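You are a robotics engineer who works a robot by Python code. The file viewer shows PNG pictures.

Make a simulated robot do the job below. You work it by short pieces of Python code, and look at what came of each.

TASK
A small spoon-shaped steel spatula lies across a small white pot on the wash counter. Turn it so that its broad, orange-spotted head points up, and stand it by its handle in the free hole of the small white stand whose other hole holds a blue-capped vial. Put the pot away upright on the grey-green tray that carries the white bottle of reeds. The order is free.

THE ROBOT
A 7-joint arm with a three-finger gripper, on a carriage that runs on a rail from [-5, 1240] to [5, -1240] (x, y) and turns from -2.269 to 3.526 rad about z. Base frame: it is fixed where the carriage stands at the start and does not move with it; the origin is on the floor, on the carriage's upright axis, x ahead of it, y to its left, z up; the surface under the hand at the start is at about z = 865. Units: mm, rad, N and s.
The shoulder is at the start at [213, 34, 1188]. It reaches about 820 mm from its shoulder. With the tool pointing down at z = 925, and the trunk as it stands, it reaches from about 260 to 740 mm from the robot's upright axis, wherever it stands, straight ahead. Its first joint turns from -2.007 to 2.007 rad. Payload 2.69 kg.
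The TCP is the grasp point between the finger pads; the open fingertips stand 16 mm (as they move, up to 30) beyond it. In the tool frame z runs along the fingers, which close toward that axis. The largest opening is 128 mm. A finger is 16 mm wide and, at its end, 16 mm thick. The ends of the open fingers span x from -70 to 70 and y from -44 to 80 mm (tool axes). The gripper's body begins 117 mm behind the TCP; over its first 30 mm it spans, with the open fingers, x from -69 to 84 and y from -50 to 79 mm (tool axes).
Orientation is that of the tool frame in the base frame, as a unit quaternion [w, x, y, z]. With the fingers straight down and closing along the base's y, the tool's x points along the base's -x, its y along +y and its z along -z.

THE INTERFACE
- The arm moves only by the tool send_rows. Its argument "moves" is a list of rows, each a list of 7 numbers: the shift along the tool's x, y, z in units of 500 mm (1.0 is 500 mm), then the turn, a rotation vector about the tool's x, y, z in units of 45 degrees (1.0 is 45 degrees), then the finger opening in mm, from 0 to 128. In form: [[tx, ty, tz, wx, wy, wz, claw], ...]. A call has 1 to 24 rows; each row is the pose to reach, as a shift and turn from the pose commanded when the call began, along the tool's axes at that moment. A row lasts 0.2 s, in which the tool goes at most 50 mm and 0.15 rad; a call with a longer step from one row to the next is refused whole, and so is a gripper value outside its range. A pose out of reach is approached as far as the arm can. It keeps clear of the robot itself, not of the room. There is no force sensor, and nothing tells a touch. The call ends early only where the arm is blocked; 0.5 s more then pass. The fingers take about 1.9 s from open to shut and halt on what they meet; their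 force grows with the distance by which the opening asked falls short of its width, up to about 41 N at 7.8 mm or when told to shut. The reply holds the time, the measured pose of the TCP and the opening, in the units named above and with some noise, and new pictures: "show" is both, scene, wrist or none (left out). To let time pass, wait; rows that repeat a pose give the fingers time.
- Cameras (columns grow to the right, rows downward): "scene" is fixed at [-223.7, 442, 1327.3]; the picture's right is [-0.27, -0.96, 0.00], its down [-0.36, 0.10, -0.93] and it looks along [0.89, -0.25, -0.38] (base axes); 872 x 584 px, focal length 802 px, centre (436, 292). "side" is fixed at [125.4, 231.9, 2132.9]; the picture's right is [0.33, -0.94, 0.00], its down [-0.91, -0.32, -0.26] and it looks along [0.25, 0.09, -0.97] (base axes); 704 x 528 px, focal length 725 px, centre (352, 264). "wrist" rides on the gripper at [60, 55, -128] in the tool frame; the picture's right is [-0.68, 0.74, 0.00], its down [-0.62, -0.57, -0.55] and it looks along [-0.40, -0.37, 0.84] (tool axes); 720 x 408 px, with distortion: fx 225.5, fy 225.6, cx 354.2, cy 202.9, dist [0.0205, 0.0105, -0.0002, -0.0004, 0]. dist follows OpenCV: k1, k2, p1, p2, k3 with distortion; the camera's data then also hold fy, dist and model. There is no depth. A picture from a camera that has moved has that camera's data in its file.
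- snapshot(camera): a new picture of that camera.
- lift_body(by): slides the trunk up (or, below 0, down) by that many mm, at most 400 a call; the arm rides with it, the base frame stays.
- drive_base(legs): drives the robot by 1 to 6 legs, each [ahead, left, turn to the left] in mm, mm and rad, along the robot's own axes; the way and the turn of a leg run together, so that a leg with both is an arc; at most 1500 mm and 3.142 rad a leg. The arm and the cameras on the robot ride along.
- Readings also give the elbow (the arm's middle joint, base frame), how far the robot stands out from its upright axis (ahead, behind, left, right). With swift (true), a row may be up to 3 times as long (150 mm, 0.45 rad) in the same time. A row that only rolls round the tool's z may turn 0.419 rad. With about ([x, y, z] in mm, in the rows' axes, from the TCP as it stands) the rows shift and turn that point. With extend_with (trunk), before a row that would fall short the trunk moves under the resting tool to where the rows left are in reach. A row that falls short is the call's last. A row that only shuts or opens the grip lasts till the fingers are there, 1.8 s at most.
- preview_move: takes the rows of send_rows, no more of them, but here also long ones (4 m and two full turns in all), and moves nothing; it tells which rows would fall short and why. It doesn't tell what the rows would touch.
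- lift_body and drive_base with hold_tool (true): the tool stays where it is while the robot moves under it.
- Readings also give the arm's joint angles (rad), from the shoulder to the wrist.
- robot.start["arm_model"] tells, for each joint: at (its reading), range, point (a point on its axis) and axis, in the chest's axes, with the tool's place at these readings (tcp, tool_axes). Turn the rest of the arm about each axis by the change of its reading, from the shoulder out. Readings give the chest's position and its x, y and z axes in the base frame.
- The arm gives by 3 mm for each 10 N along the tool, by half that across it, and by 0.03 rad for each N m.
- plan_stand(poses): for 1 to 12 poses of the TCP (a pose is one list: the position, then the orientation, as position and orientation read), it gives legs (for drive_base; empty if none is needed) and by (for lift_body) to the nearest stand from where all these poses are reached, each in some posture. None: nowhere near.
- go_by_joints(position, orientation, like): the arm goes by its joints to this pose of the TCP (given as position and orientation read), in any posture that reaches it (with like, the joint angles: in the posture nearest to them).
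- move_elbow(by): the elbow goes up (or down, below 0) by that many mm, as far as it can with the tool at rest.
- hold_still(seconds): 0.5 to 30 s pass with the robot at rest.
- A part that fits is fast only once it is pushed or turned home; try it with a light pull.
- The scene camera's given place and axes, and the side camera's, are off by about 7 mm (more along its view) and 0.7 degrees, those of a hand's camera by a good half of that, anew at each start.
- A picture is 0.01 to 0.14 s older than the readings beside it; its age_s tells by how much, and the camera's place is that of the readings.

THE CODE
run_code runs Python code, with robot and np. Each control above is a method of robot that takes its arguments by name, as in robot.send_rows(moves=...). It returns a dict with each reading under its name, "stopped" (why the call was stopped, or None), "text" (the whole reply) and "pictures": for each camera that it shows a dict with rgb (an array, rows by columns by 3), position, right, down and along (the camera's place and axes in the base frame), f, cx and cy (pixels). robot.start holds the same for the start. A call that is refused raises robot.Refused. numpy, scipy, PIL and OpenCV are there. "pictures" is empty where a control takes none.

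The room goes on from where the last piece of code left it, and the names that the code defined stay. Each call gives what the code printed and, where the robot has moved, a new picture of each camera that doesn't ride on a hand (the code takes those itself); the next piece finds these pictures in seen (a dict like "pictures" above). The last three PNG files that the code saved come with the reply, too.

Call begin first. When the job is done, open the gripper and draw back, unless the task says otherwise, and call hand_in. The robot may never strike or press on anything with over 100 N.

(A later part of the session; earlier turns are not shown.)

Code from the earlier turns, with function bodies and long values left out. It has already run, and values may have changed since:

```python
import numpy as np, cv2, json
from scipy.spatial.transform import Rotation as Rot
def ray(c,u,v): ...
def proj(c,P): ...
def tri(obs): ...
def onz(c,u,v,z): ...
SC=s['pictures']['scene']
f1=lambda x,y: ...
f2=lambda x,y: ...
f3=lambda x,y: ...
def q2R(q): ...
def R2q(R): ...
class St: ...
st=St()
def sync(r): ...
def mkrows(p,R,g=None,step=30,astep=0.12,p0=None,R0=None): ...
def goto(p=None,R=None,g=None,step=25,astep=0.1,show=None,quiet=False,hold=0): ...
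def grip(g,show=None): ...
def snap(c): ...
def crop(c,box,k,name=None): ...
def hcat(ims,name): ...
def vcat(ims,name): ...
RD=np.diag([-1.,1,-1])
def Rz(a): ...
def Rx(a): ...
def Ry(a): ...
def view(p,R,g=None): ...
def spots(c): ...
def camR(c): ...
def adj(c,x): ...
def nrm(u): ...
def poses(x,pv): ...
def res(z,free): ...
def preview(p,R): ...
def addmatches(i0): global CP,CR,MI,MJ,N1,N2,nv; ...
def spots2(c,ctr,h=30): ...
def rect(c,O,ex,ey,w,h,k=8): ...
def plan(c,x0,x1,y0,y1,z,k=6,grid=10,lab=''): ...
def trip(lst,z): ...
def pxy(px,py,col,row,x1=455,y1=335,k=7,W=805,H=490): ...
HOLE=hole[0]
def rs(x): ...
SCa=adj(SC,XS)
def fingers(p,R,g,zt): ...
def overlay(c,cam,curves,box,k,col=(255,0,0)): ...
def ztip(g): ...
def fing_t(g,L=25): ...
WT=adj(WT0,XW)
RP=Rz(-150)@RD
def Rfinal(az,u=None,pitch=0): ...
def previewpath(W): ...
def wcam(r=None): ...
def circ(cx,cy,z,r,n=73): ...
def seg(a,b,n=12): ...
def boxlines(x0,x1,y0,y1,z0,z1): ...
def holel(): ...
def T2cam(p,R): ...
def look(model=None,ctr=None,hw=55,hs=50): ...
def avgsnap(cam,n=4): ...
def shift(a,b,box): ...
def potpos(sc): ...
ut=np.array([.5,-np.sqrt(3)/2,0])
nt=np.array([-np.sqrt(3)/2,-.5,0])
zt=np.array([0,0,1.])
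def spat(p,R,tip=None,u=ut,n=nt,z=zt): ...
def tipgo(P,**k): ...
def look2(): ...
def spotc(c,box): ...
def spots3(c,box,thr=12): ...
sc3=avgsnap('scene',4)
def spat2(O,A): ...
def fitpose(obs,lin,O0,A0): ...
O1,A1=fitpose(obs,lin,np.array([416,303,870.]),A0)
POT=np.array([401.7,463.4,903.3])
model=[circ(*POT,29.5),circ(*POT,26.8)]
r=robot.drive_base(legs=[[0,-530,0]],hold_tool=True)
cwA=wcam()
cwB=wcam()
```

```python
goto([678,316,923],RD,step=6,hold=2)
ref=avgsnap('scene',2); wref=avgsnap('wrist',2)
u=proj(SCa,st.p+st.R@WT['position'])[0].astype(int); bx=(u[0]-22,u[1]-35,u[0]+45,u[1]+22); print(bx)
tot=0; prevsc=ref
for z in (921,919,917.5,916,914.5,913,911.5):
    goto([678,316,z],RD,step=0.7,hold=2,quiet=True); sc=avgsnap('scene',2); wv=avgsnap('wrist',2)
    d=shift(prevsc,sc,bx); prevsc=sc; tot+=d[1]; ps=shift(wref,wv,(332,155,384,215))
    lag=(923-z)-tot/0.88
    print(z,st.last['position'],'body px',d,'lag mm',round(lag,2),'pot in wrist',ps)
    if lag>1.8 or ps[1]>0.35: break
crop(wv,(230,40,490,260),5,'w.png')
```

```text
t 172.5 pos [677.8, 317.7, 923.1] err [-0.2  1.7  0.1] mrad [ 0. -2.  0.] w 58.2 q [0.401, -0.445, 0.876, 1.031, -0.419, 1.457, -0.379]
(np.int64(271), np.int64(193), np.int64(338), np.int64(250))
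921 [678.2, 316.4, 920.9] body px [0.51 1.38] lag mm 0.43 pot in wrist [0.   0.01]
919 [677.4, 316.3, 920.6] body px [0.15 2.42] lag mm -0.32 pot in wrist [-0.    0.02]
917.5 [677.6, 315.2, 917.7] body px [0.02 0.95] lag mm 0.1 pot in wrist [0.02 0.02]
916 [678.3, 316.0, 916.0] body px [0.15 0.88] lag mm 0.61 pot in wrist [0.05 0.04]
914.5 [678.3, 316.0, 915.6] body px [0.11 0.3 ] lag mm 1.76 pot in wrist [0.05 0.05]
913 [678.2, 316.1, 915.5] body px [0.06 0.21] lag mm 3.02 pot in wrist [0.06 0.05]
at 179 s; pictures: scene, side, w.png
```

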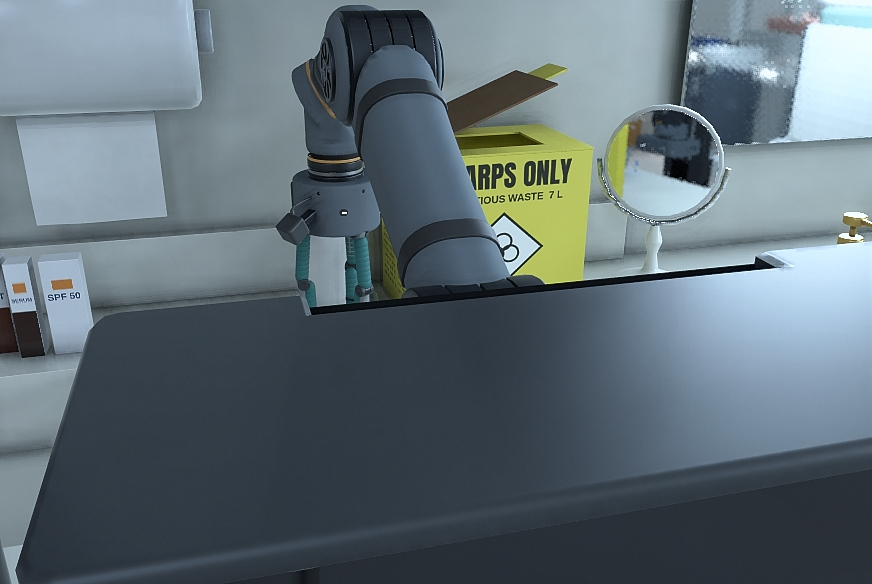

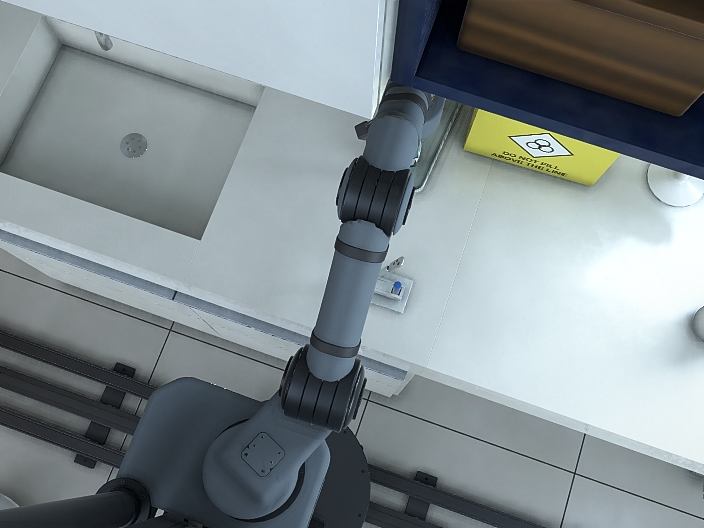

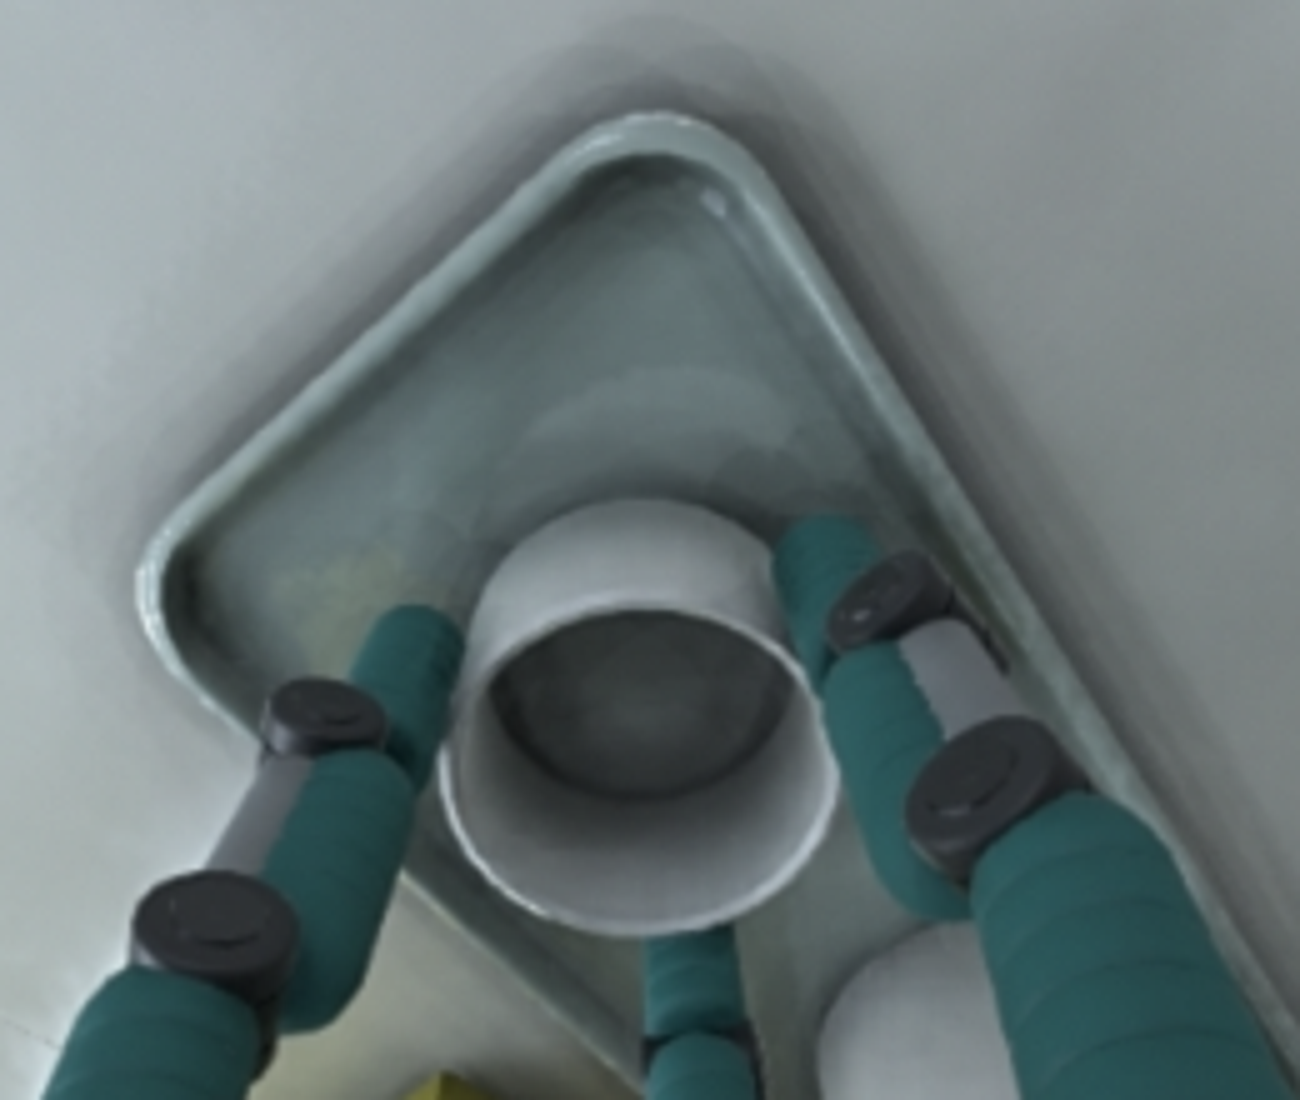

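```python
goto([678,316,915.3],RD,step=1,hold=1)
goto(g=76,hold=2)
goto([678,316,940],RD,step=6)
goto([676,318,972],RD,step=12,hold=1)
c1=wcam()
goto([570,410,1000],RD,step=25)
goto([430,460,1010],RD,step=25)
c2=wcam()
vcat([crop(c1,(0,0,720,408),1.6),crop(c2,(0,0,720,408),1.6)],'w.png')
```

```text
t 180.0 pos [678.0, 316.1, 915.5] err [0.  0.1 0.2] mrad [ 2. -4.  2.] w 58.2 q [0.407, -0.452, 0.883, 1.047, -0.408, 1.431, -0.368]
t 181.2 pos [678.0, 316.1, 915.6] err [0.  0.1 0.3] mrad [ 2. -4.  2.] w 75.5 q [0.407, -0.452, 0.883, 1.047, -0.408, 1.429, -0.368]
t 182.7 pos [679.4, 315.1, 939.7] err [ 1.4 -0.9 -0.3] mrad [ 2. -4.  2.] w 75.5 q [0.382, -0.419, 0.852, 1.004, -0.445, 1.524, -0.412]
t 183.7 pos [675.2, 317.4, 971.5] err [-0.8 -0.6 -0.5] mrad [ 2. -4.  0.] w 75.5 q [0.344, -0.374, 0.817, 0.942, -0.494, 1.649, -0.469]
t 185.4 pos [570.2, 410.1, 1000.1] err [0.2 0.1 0.1] mrad [ 0. -6.  2.] w 75.5 q [0.457, -0.78, 0.461, 1.482, -0.407, 1.414, -0.084]
t 187.1 pos [428.7, 459.4, 1009.1] err [-1.3 -0.6 -0.9] mrad [ 0. -6.  2.] w 75.5 q [0.452, -1.098, 0.101, 1.983, -0.347, 1.237, 0.302]
at 187 s; pictures: scene, side, w.png
```

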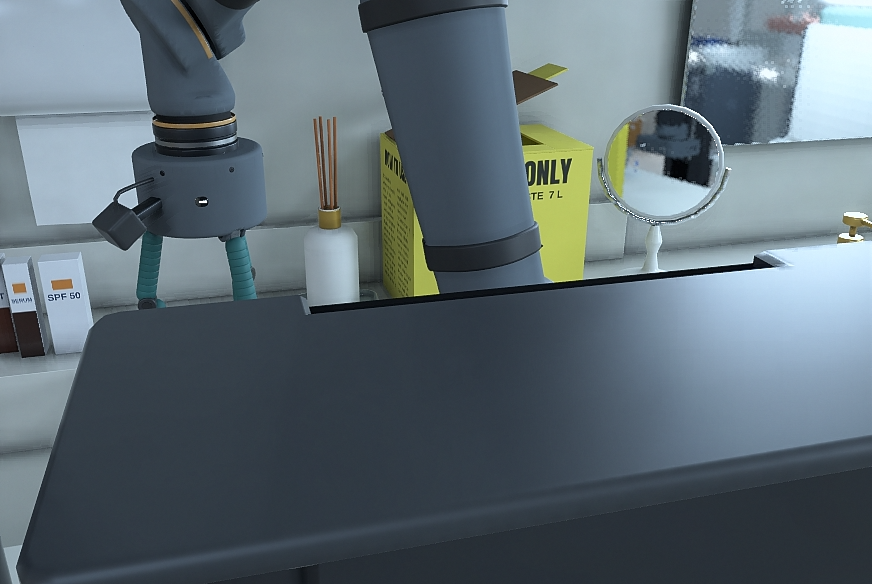

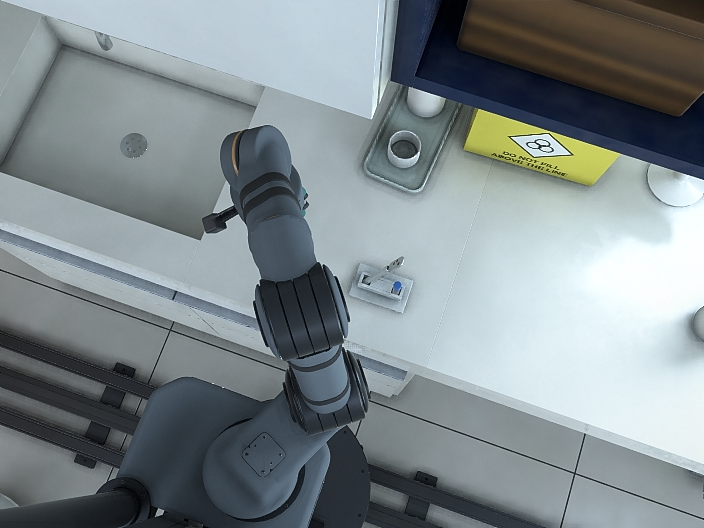

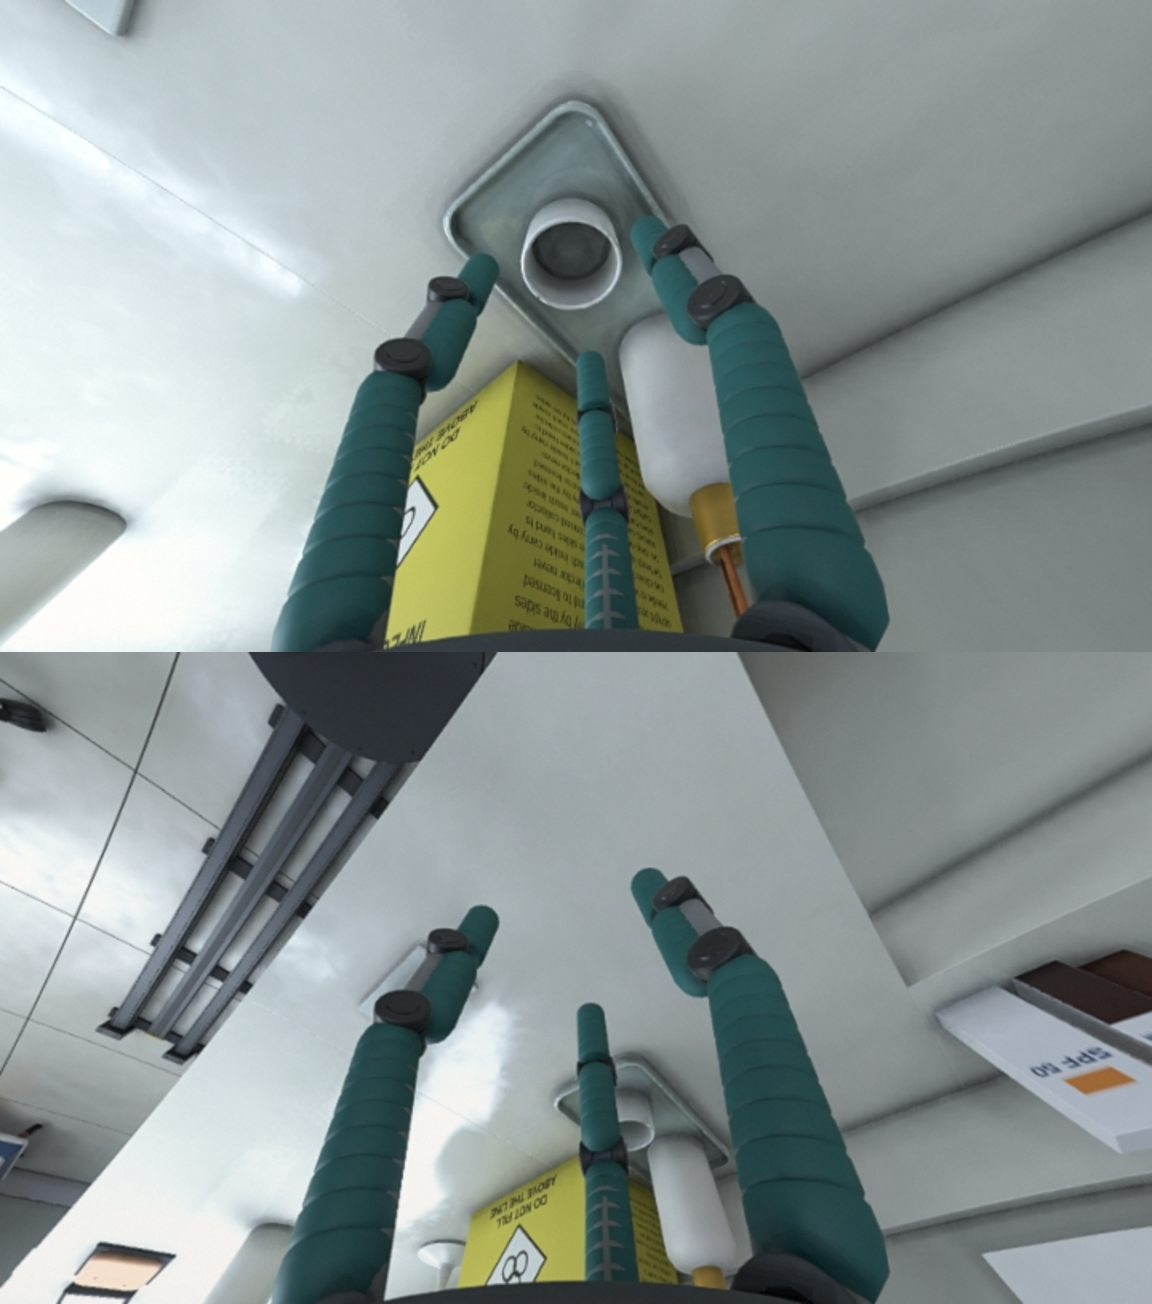

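```python
r=robot.drive_base(legs=[[0,560,0]],hold_tool=True); print(r['robot x, y, heading'],r['joint angles'],r['stopped']); sync(r)
goto([420,470,1010],Rz(-75)@RD,g=26,astep=0.14)
goto([420,470,1010],RP,astep=0.14)
be=np.radians(12)
u2=ut*np.cos(be)+zt*np.sin(be); z2=zt*np.cos(be)-ut*np.sin(be)
AT2=np.stack([-u2,nt,z2],1)
RG=A1@AT2.T
TIP2=zt*18+54*u2+nt*5.25
pg=O1-RG@TIP2; print(pg,RG[:,2])
def Alean(ty,tx):
    A=np.stack([[0,0,1.],[-1.,0,0],[0,-1.,0]],1)
    return Ry(tx)@Rx(ty)@A
RF2=Alean(3,2)@AT2.T; print(Alean(3,2)[:,0]*1000)
pf2=np.array([422,294.8,869.3])-RF2@TIP2; print(pf2)
previewpath([(pg-RG[:,2]*60,RG),(pg,RG),(pf2,RF2),(pf2-RF2[:,2]*40,RF2)])
```

```text
[-2.7, 924.1, -0.003] [1.138, -0.339, 0.658, 1.094, -0.499, 1.662, -1.304] None
t 201.2 pos [419.1, 471.8, 1008.7] err [-0.9  1.8 -1.3] mrad [ 2.43  3.17 -5.2 ] w 25.8 q [1.009, -0.166, 0.595, 1.206, -0.476, 1.604, -0.012]
t 203.5 pos [419.5, 471.0, 1008.8] err [-0.5  1.  -1.2] mrad [ 0.9   4.38 -6.  ] w 25.8 q [0.895, -0.012, 0.59, 1.215, -0.476, 1.599, 1.258]
[437.71 293.8  928.21] [-0.06 -0.78 -0.62]
[ 34.85 -52.34 998.02]
[429.29 309.36 927.67]
every row is in reach
at 204 s; pictures: scene, side
```

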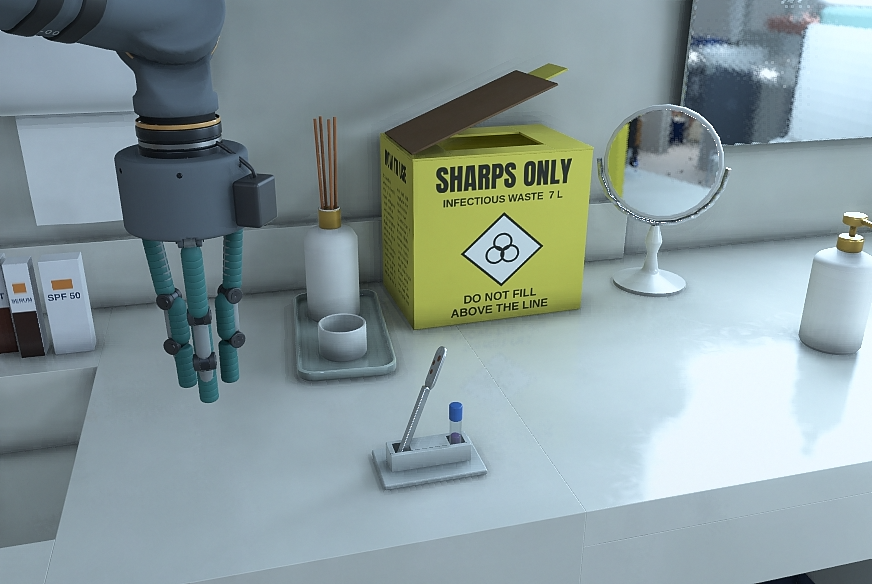

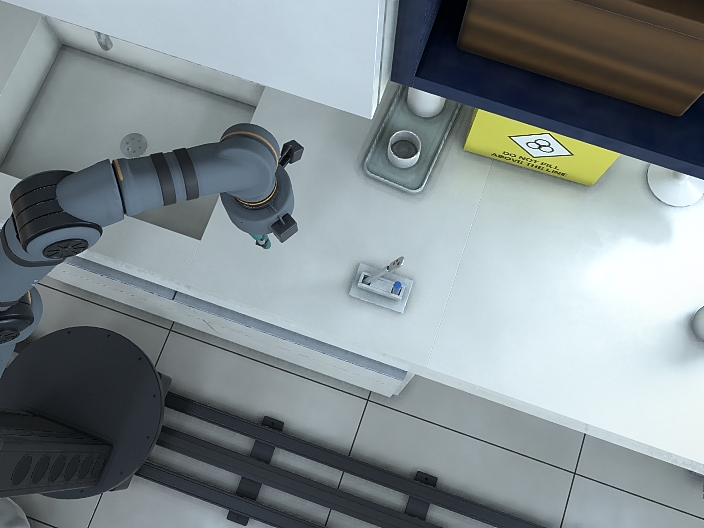

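```python
goto(pg-RG[:,2]*70,RG,astep=0.1)
goto(pg-RG[:,2]*20,RG,step=8,hold=2)
def look3(O,A,name='l.png'):
    c=avgsnap('wrist',3); sc=avgsnap('scene',3); cw=T2cam(st.p,st.R); m=spat2(O,A)+holel(); g=st.last['gripper_width']
    hcat([overlay(sc,SCa,m+fingers(st.p,st.R,g,ztip(g)),(355,335,485,480),6),overlay(c,cw,m,(265,125,465,260),5.5)],name); return c,sc
L=look3(O1,A1); print(shift(sc3,L[1],(425,342,452,385)))
```

```text
t 206.2 pos [440.6, 349.2, 971.2] err [-1.49  0.7  -0.47] mrad [-1.9  -3.2  -4.73] w 25.8 q [0.63, 0.122, 0.648, 1.78, -1.714, 0.764, 2.683]
t 208.1 pos [438.7, 311.1, 940.8] err [-0.26  1.67  0.18] mrad [-1.9  -3.2  -4.73] w 25.8 q [0.677, 0.131, 0.784, 1.653, -1.754, 0.723, 2.707]
[-0.01  0.01]
at 208 s; pictures: scene, side, l.png
```

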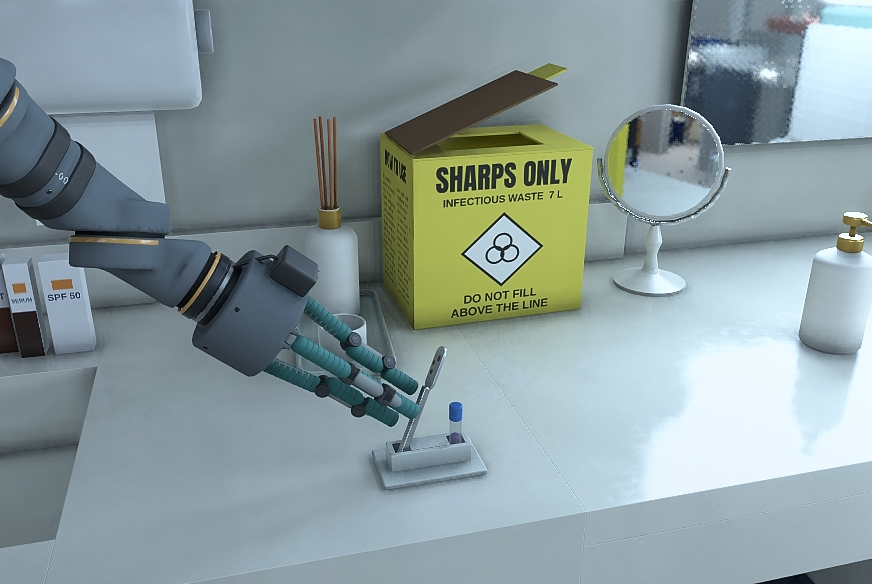

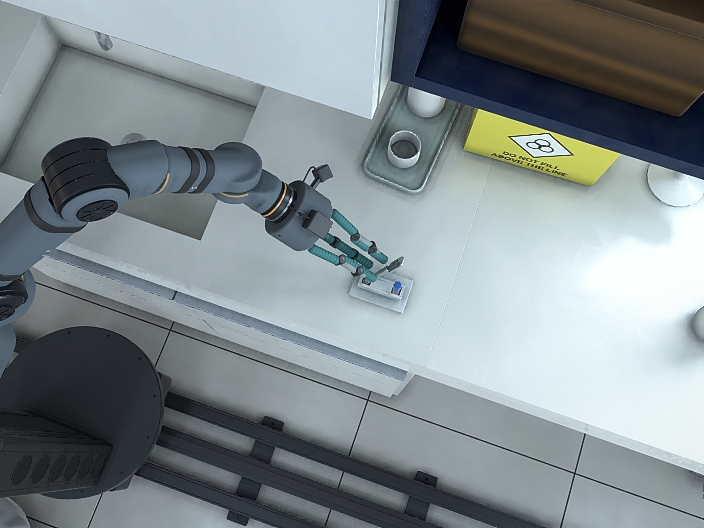

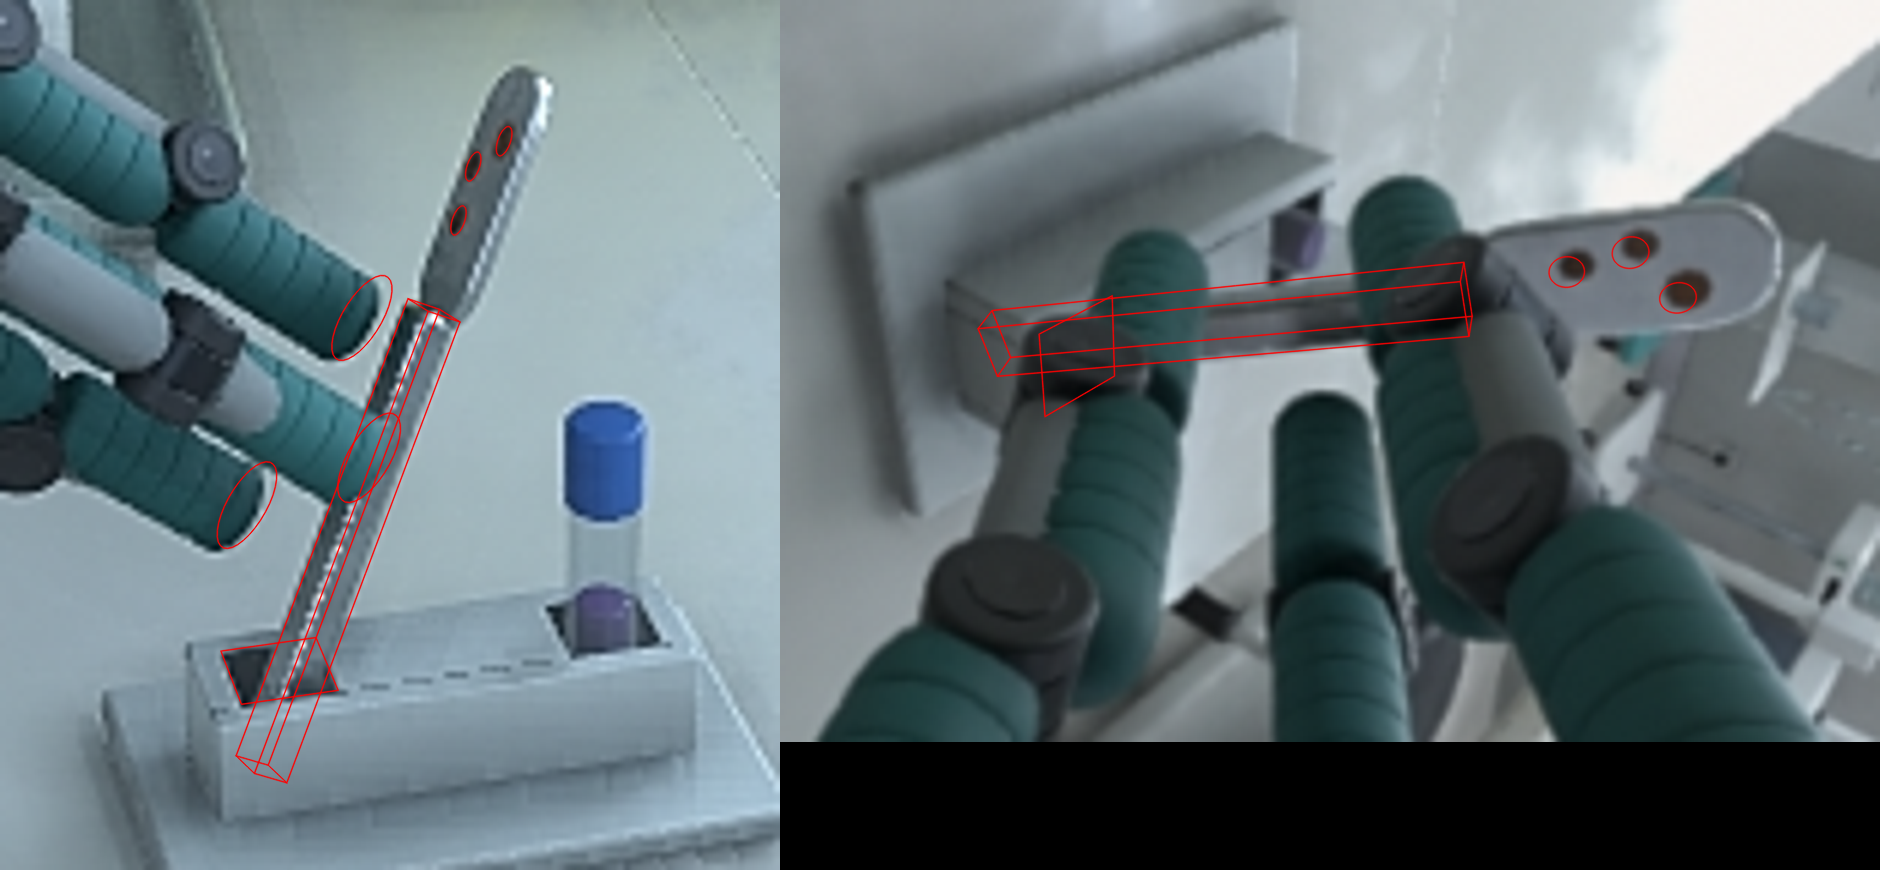

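```python
pg2=pg+[0.3,-1.0,0]
goto(pg2,RG,step=3,hold=2)
print(shift(sc3,snap('scene'),(428,342,452,372)))
goto(pg2+RG@nt*0.8,RG,g=14.5,step=0.3,hold=3)
L=look3(O1,A1); print(shift(sc3,L[1],(428,342,452,372)),'stand',shift(SC,L[1],(420,460,490,490)))
```

```text
t 210.0 pos [436.0, 293.7, 927.3] err [-2.01  0.9  -0.91] mrad [-1.9  -3.2  -4.73] w 25.8 q [0.696, 0.134, 0.843, 1.59, -1.761, 0.707, 2.704]
[-0.01  0.01]
t 211.8 pos [435.7, 293.5, 927.4] err [-1.54  0.8  -1.01] mrad [-1.9  -3.2  -4.73] w 17.2 q [0.696, 0.134, 0.841, 1.592, -1.763, 0.707, 2.705]
[-0.3  -0.43] stand [-0.49 -0.66]
at 212 s; pictures: scene, side, l.png
```

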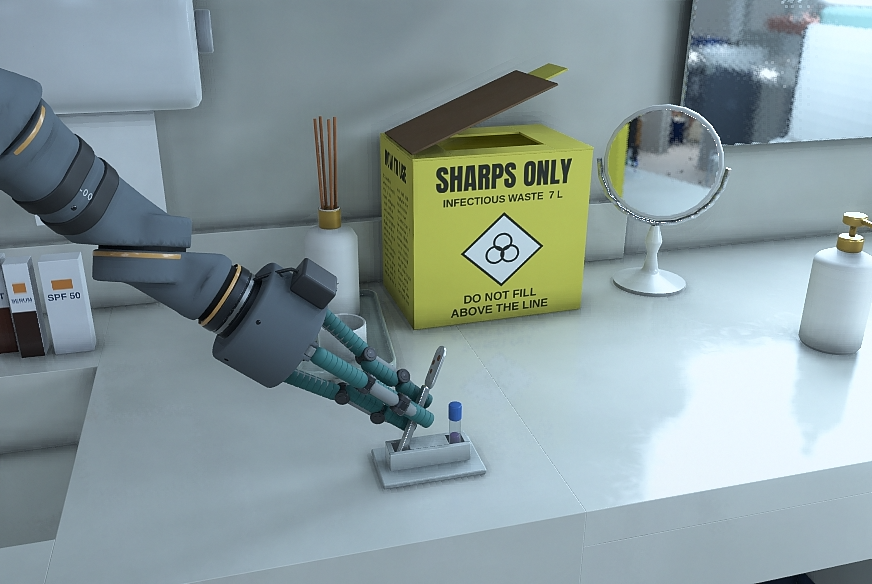

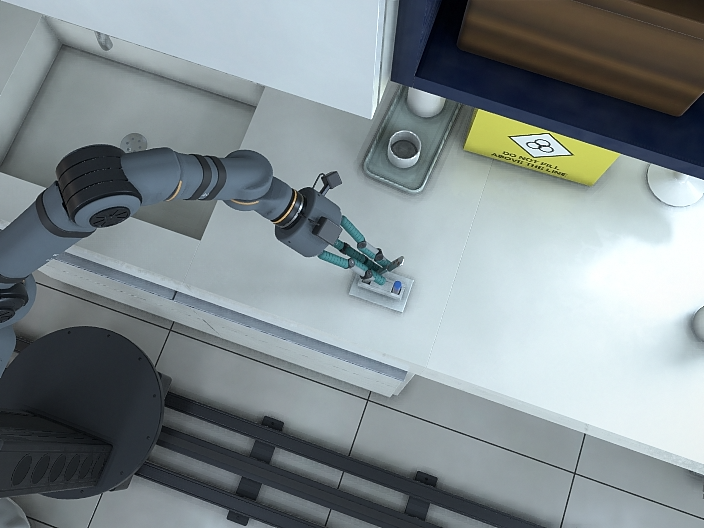

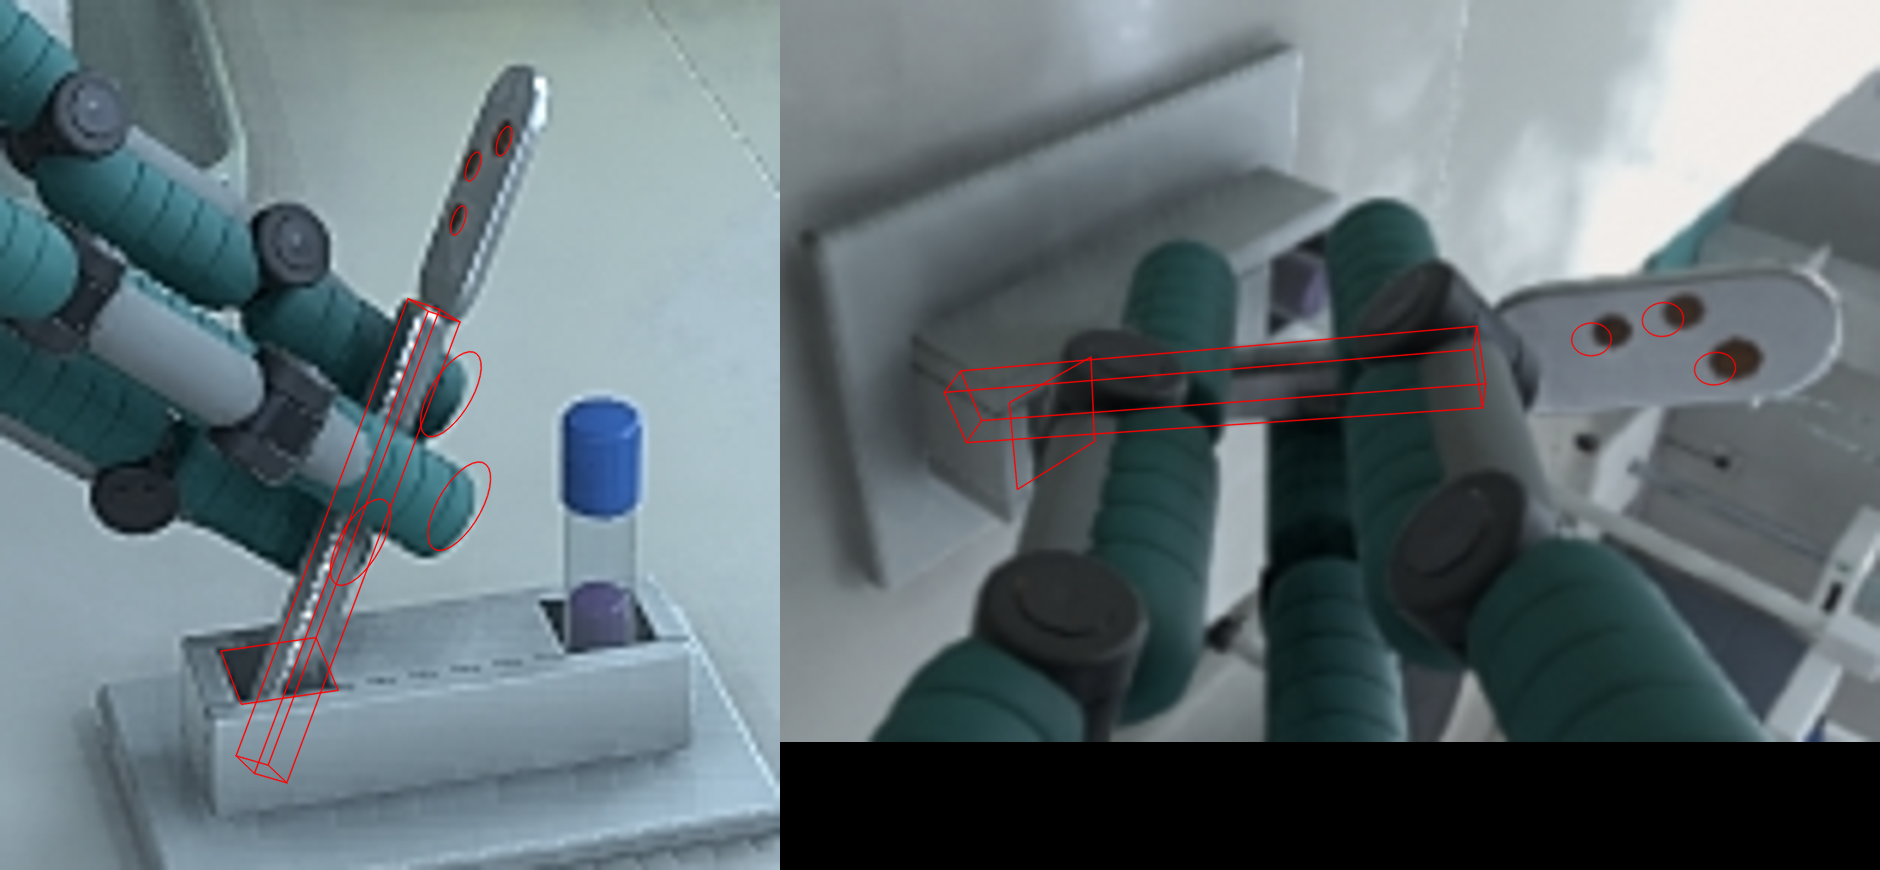

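```python
def standshift(sc):
    d=shift(SC,sc,(420,460,490,490)); P=np.array([395,260,870.]); return onz(SCa,*(proj(SCa,P)[0]+d),870)-P
ds=standshift(L[1]); print(ds)
TIPc=st.R.T@(O1+[0.7,0.4,0.2]-st.p); print(TIPc,TIP2)
def path(PR,hold=1):
    rows=[[float(x) for x in [*(st.R.T@(p-st.p)/500),*(Rot.from_matrix(st.R.T@R).as_rotvec()/(np.pi/4)),st.g]] for p,R in PR]
    r=robot.send_rows(moves=rows+[rows[-1]]*hold); st.p,st.R=PR[-1][0].copy(),PR[-1][1].copy(); st.last=r
    e=np.array(r['position'])-st.p; ea=Rot.from_matrix(q2R(r['orientation'])@st.R.T).as_rotvec()
    print('t',r['time'],r['stopped'],'err',e,'mrad',ea*1000,'w',r['gripper_width'],r['joint angles'])
    if r['stopped'] or np.linalg.norm(e)>5: print(r['text']); raise RuntimeError
PIV=TIPc-u2*8
p0=st.p+st.R@PIV; R0=st.R.copy(); p1=np.array([*(HOLE+ds)[:2],880.5]); print(p0,p1)
rv=Rot.from_matrix(RF2@R0.T).as_rotvec()
PR=[]
for t in np.linspace(0,1,31)[1:]:
    R=Rot.from_rotvec(rv*t).as_matrix()@R0; PR.append((p0+(p1-p0)*t-R@PIV,R))
previewpath(PR[4::5])
path(PR[:15]); print(standshift(snap('scene')))
path(PR[15:],hold=2)
L=look3(st.p+st.R@TIPc,st.R@AT2); print(standshift(L[1]))
```

```text
[1.18 0.17 0.  ]
[ 23.29 -48.23  27.98] [ 21.86 -48.37  29.23]
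[419.4  299.55 879.19] [420.73 298.92 880.5 ]
every row is in reach
t 215.3 None err [ 0.07  0.65 -1.03] mrad [-6.05 -1.86 -2.  ] w 16.9 [1.449, -0.927, 0.976, 1.545, -1.97, 1.065, 3.03]
[0.95 1.16 0.  ]
t 218.9 None err [-0.15  1.86 -1.08] mrad [ 1.36 -2.09 -0.16] w 16.9 [1.922, -1.504, 1.23, 1.161, -2.053, 1.295, 3.016]
[0.96 1.13 0.  ]
at 219 s; pictures: scene, side, l.png
```

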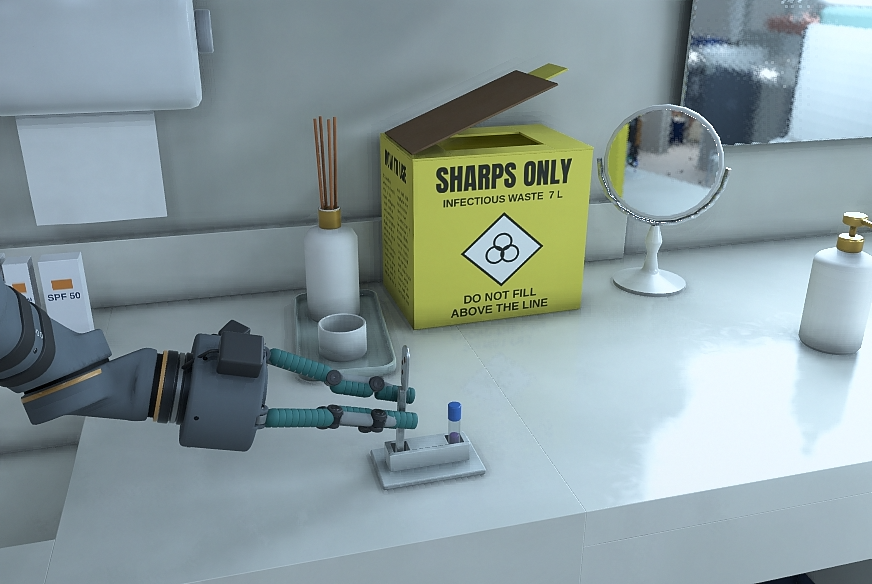

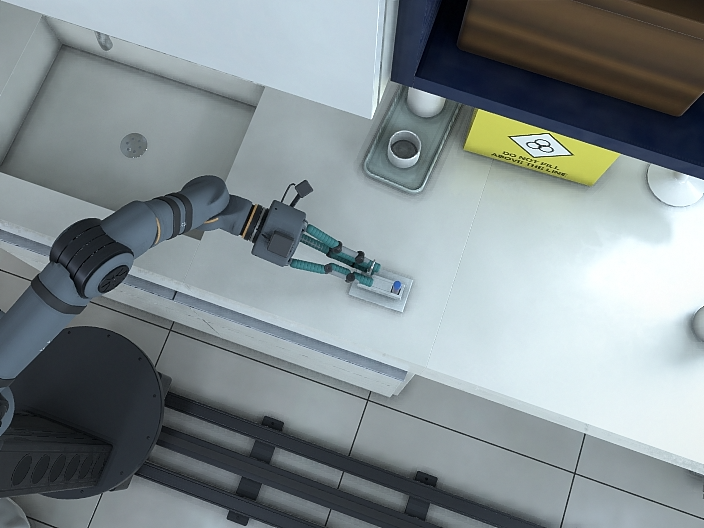

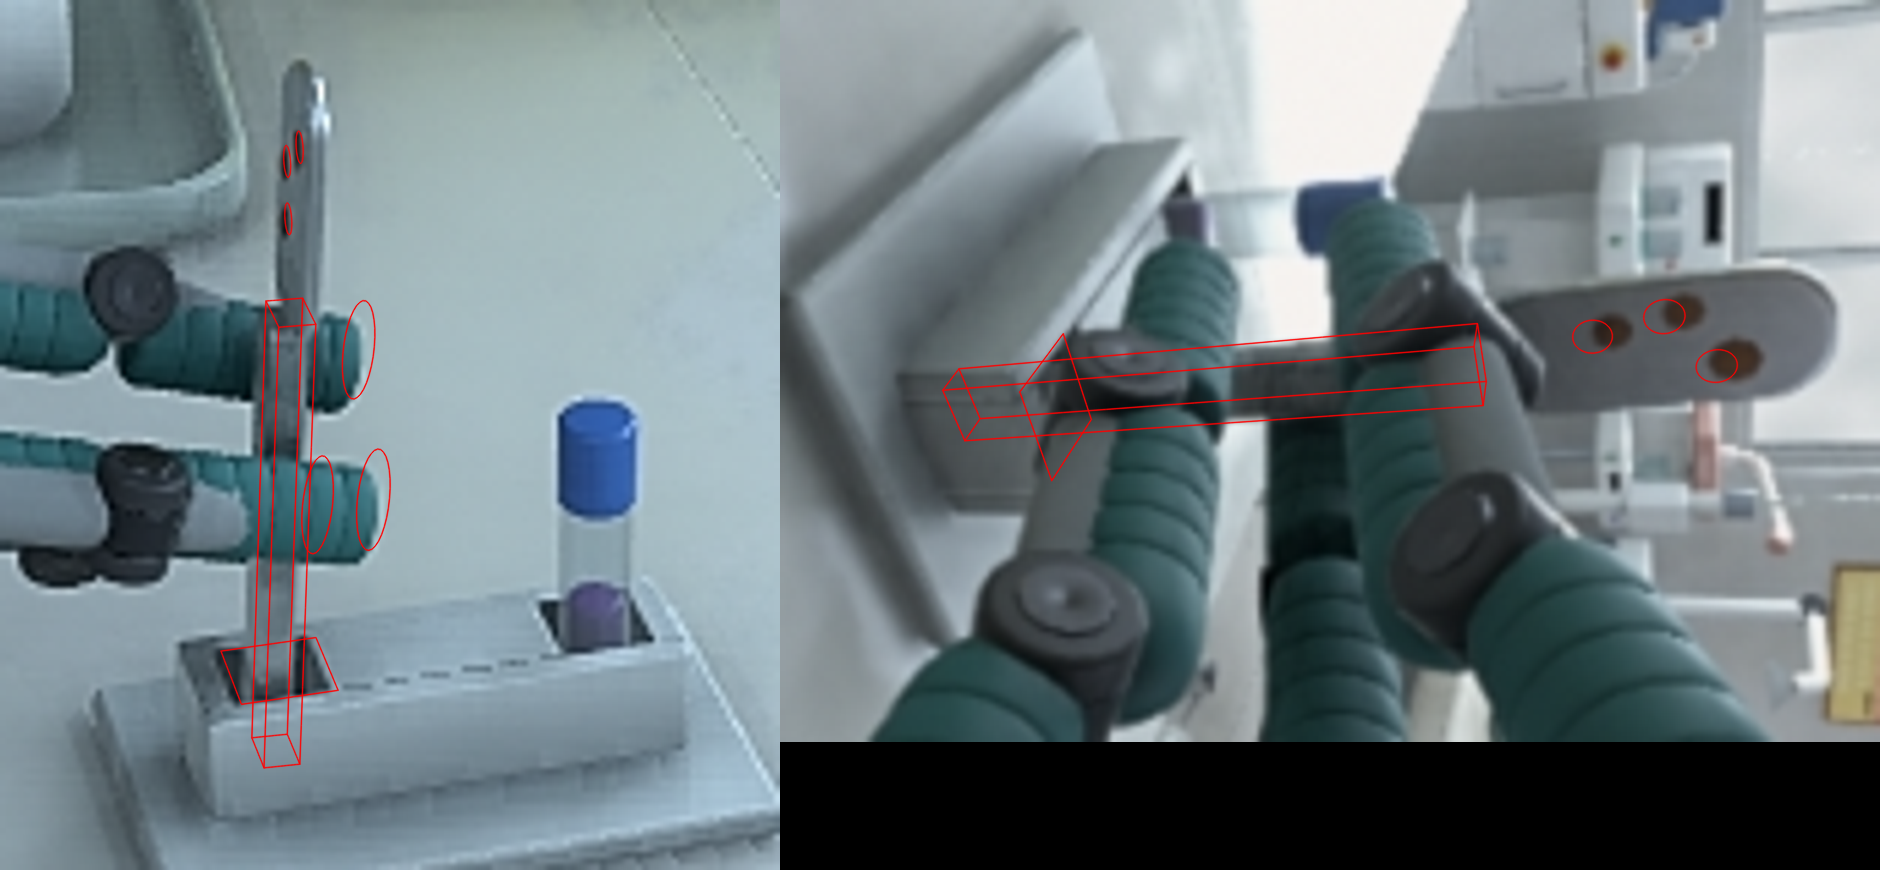

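```python
sref=L[1]
def smove(sc):
    d=shift(sref,sc,(366,456,440,494)); P=np.array([400,305,870.]); return (onz(SCa,*(proj(SCa,P)[0]+d),870)-P)[:2]
pA=st.p.copy()
previewpath([(pA+[5,-6,0],RF2),(pA+[5,-6,-4],RF2),(pA+[5,-6,-4]-RF2[:,2]*40,RF2)])
off=np.array([2.5,-2.5,0.])
goto(pA+off,RF2,step=1,hold=2,quiet=True); base=smove(avgsnap('scene',2)); print(off,base)
for i in range(8):
    off[1]-=0.6; goto(pA+off,RF2,step=0.3,hold=1,quiet=True); m=smove(avgsnap('scene',2)); print(off,m,st.last['position'])
    if m[1]-base[1]<-0.15: break
base=m
for i in range(8):
    off[0]+=0.6; goto(pA+off,RF2,step=0.3,hold=1,quiet=True); m=smove(avgsnap('scene',2)); print(off,m,st.last['position'])
    if m[0]-base[0]>0.25: break
L=look3(st.p+st.R@TIPc,st.R@AT2); crop(L[1],(375,415,435,470),16,'c.png')
```

```text
every row is in reach
[ 2.5 -2.5  0. ] [ 0.02 -0.02]
[ 2.5 -3.1  0. ] [0.08 0.02] [427.5, 309.5, 930.0]
[ 2.5 -3.7  0. ] [ 0.07 -0.  ] [427.4, 309.6, 929.9]
[ 2.5 -4.3  0. ] [ 0.1  -0.23] [428.4, 309.6, 930.7]
[ 3.1 -4.3  0. ] [ 0.52 -0.45] [427.8, 309.4, 930.6]
at 224 s; pictures: scene, side, l.png, c.png
```

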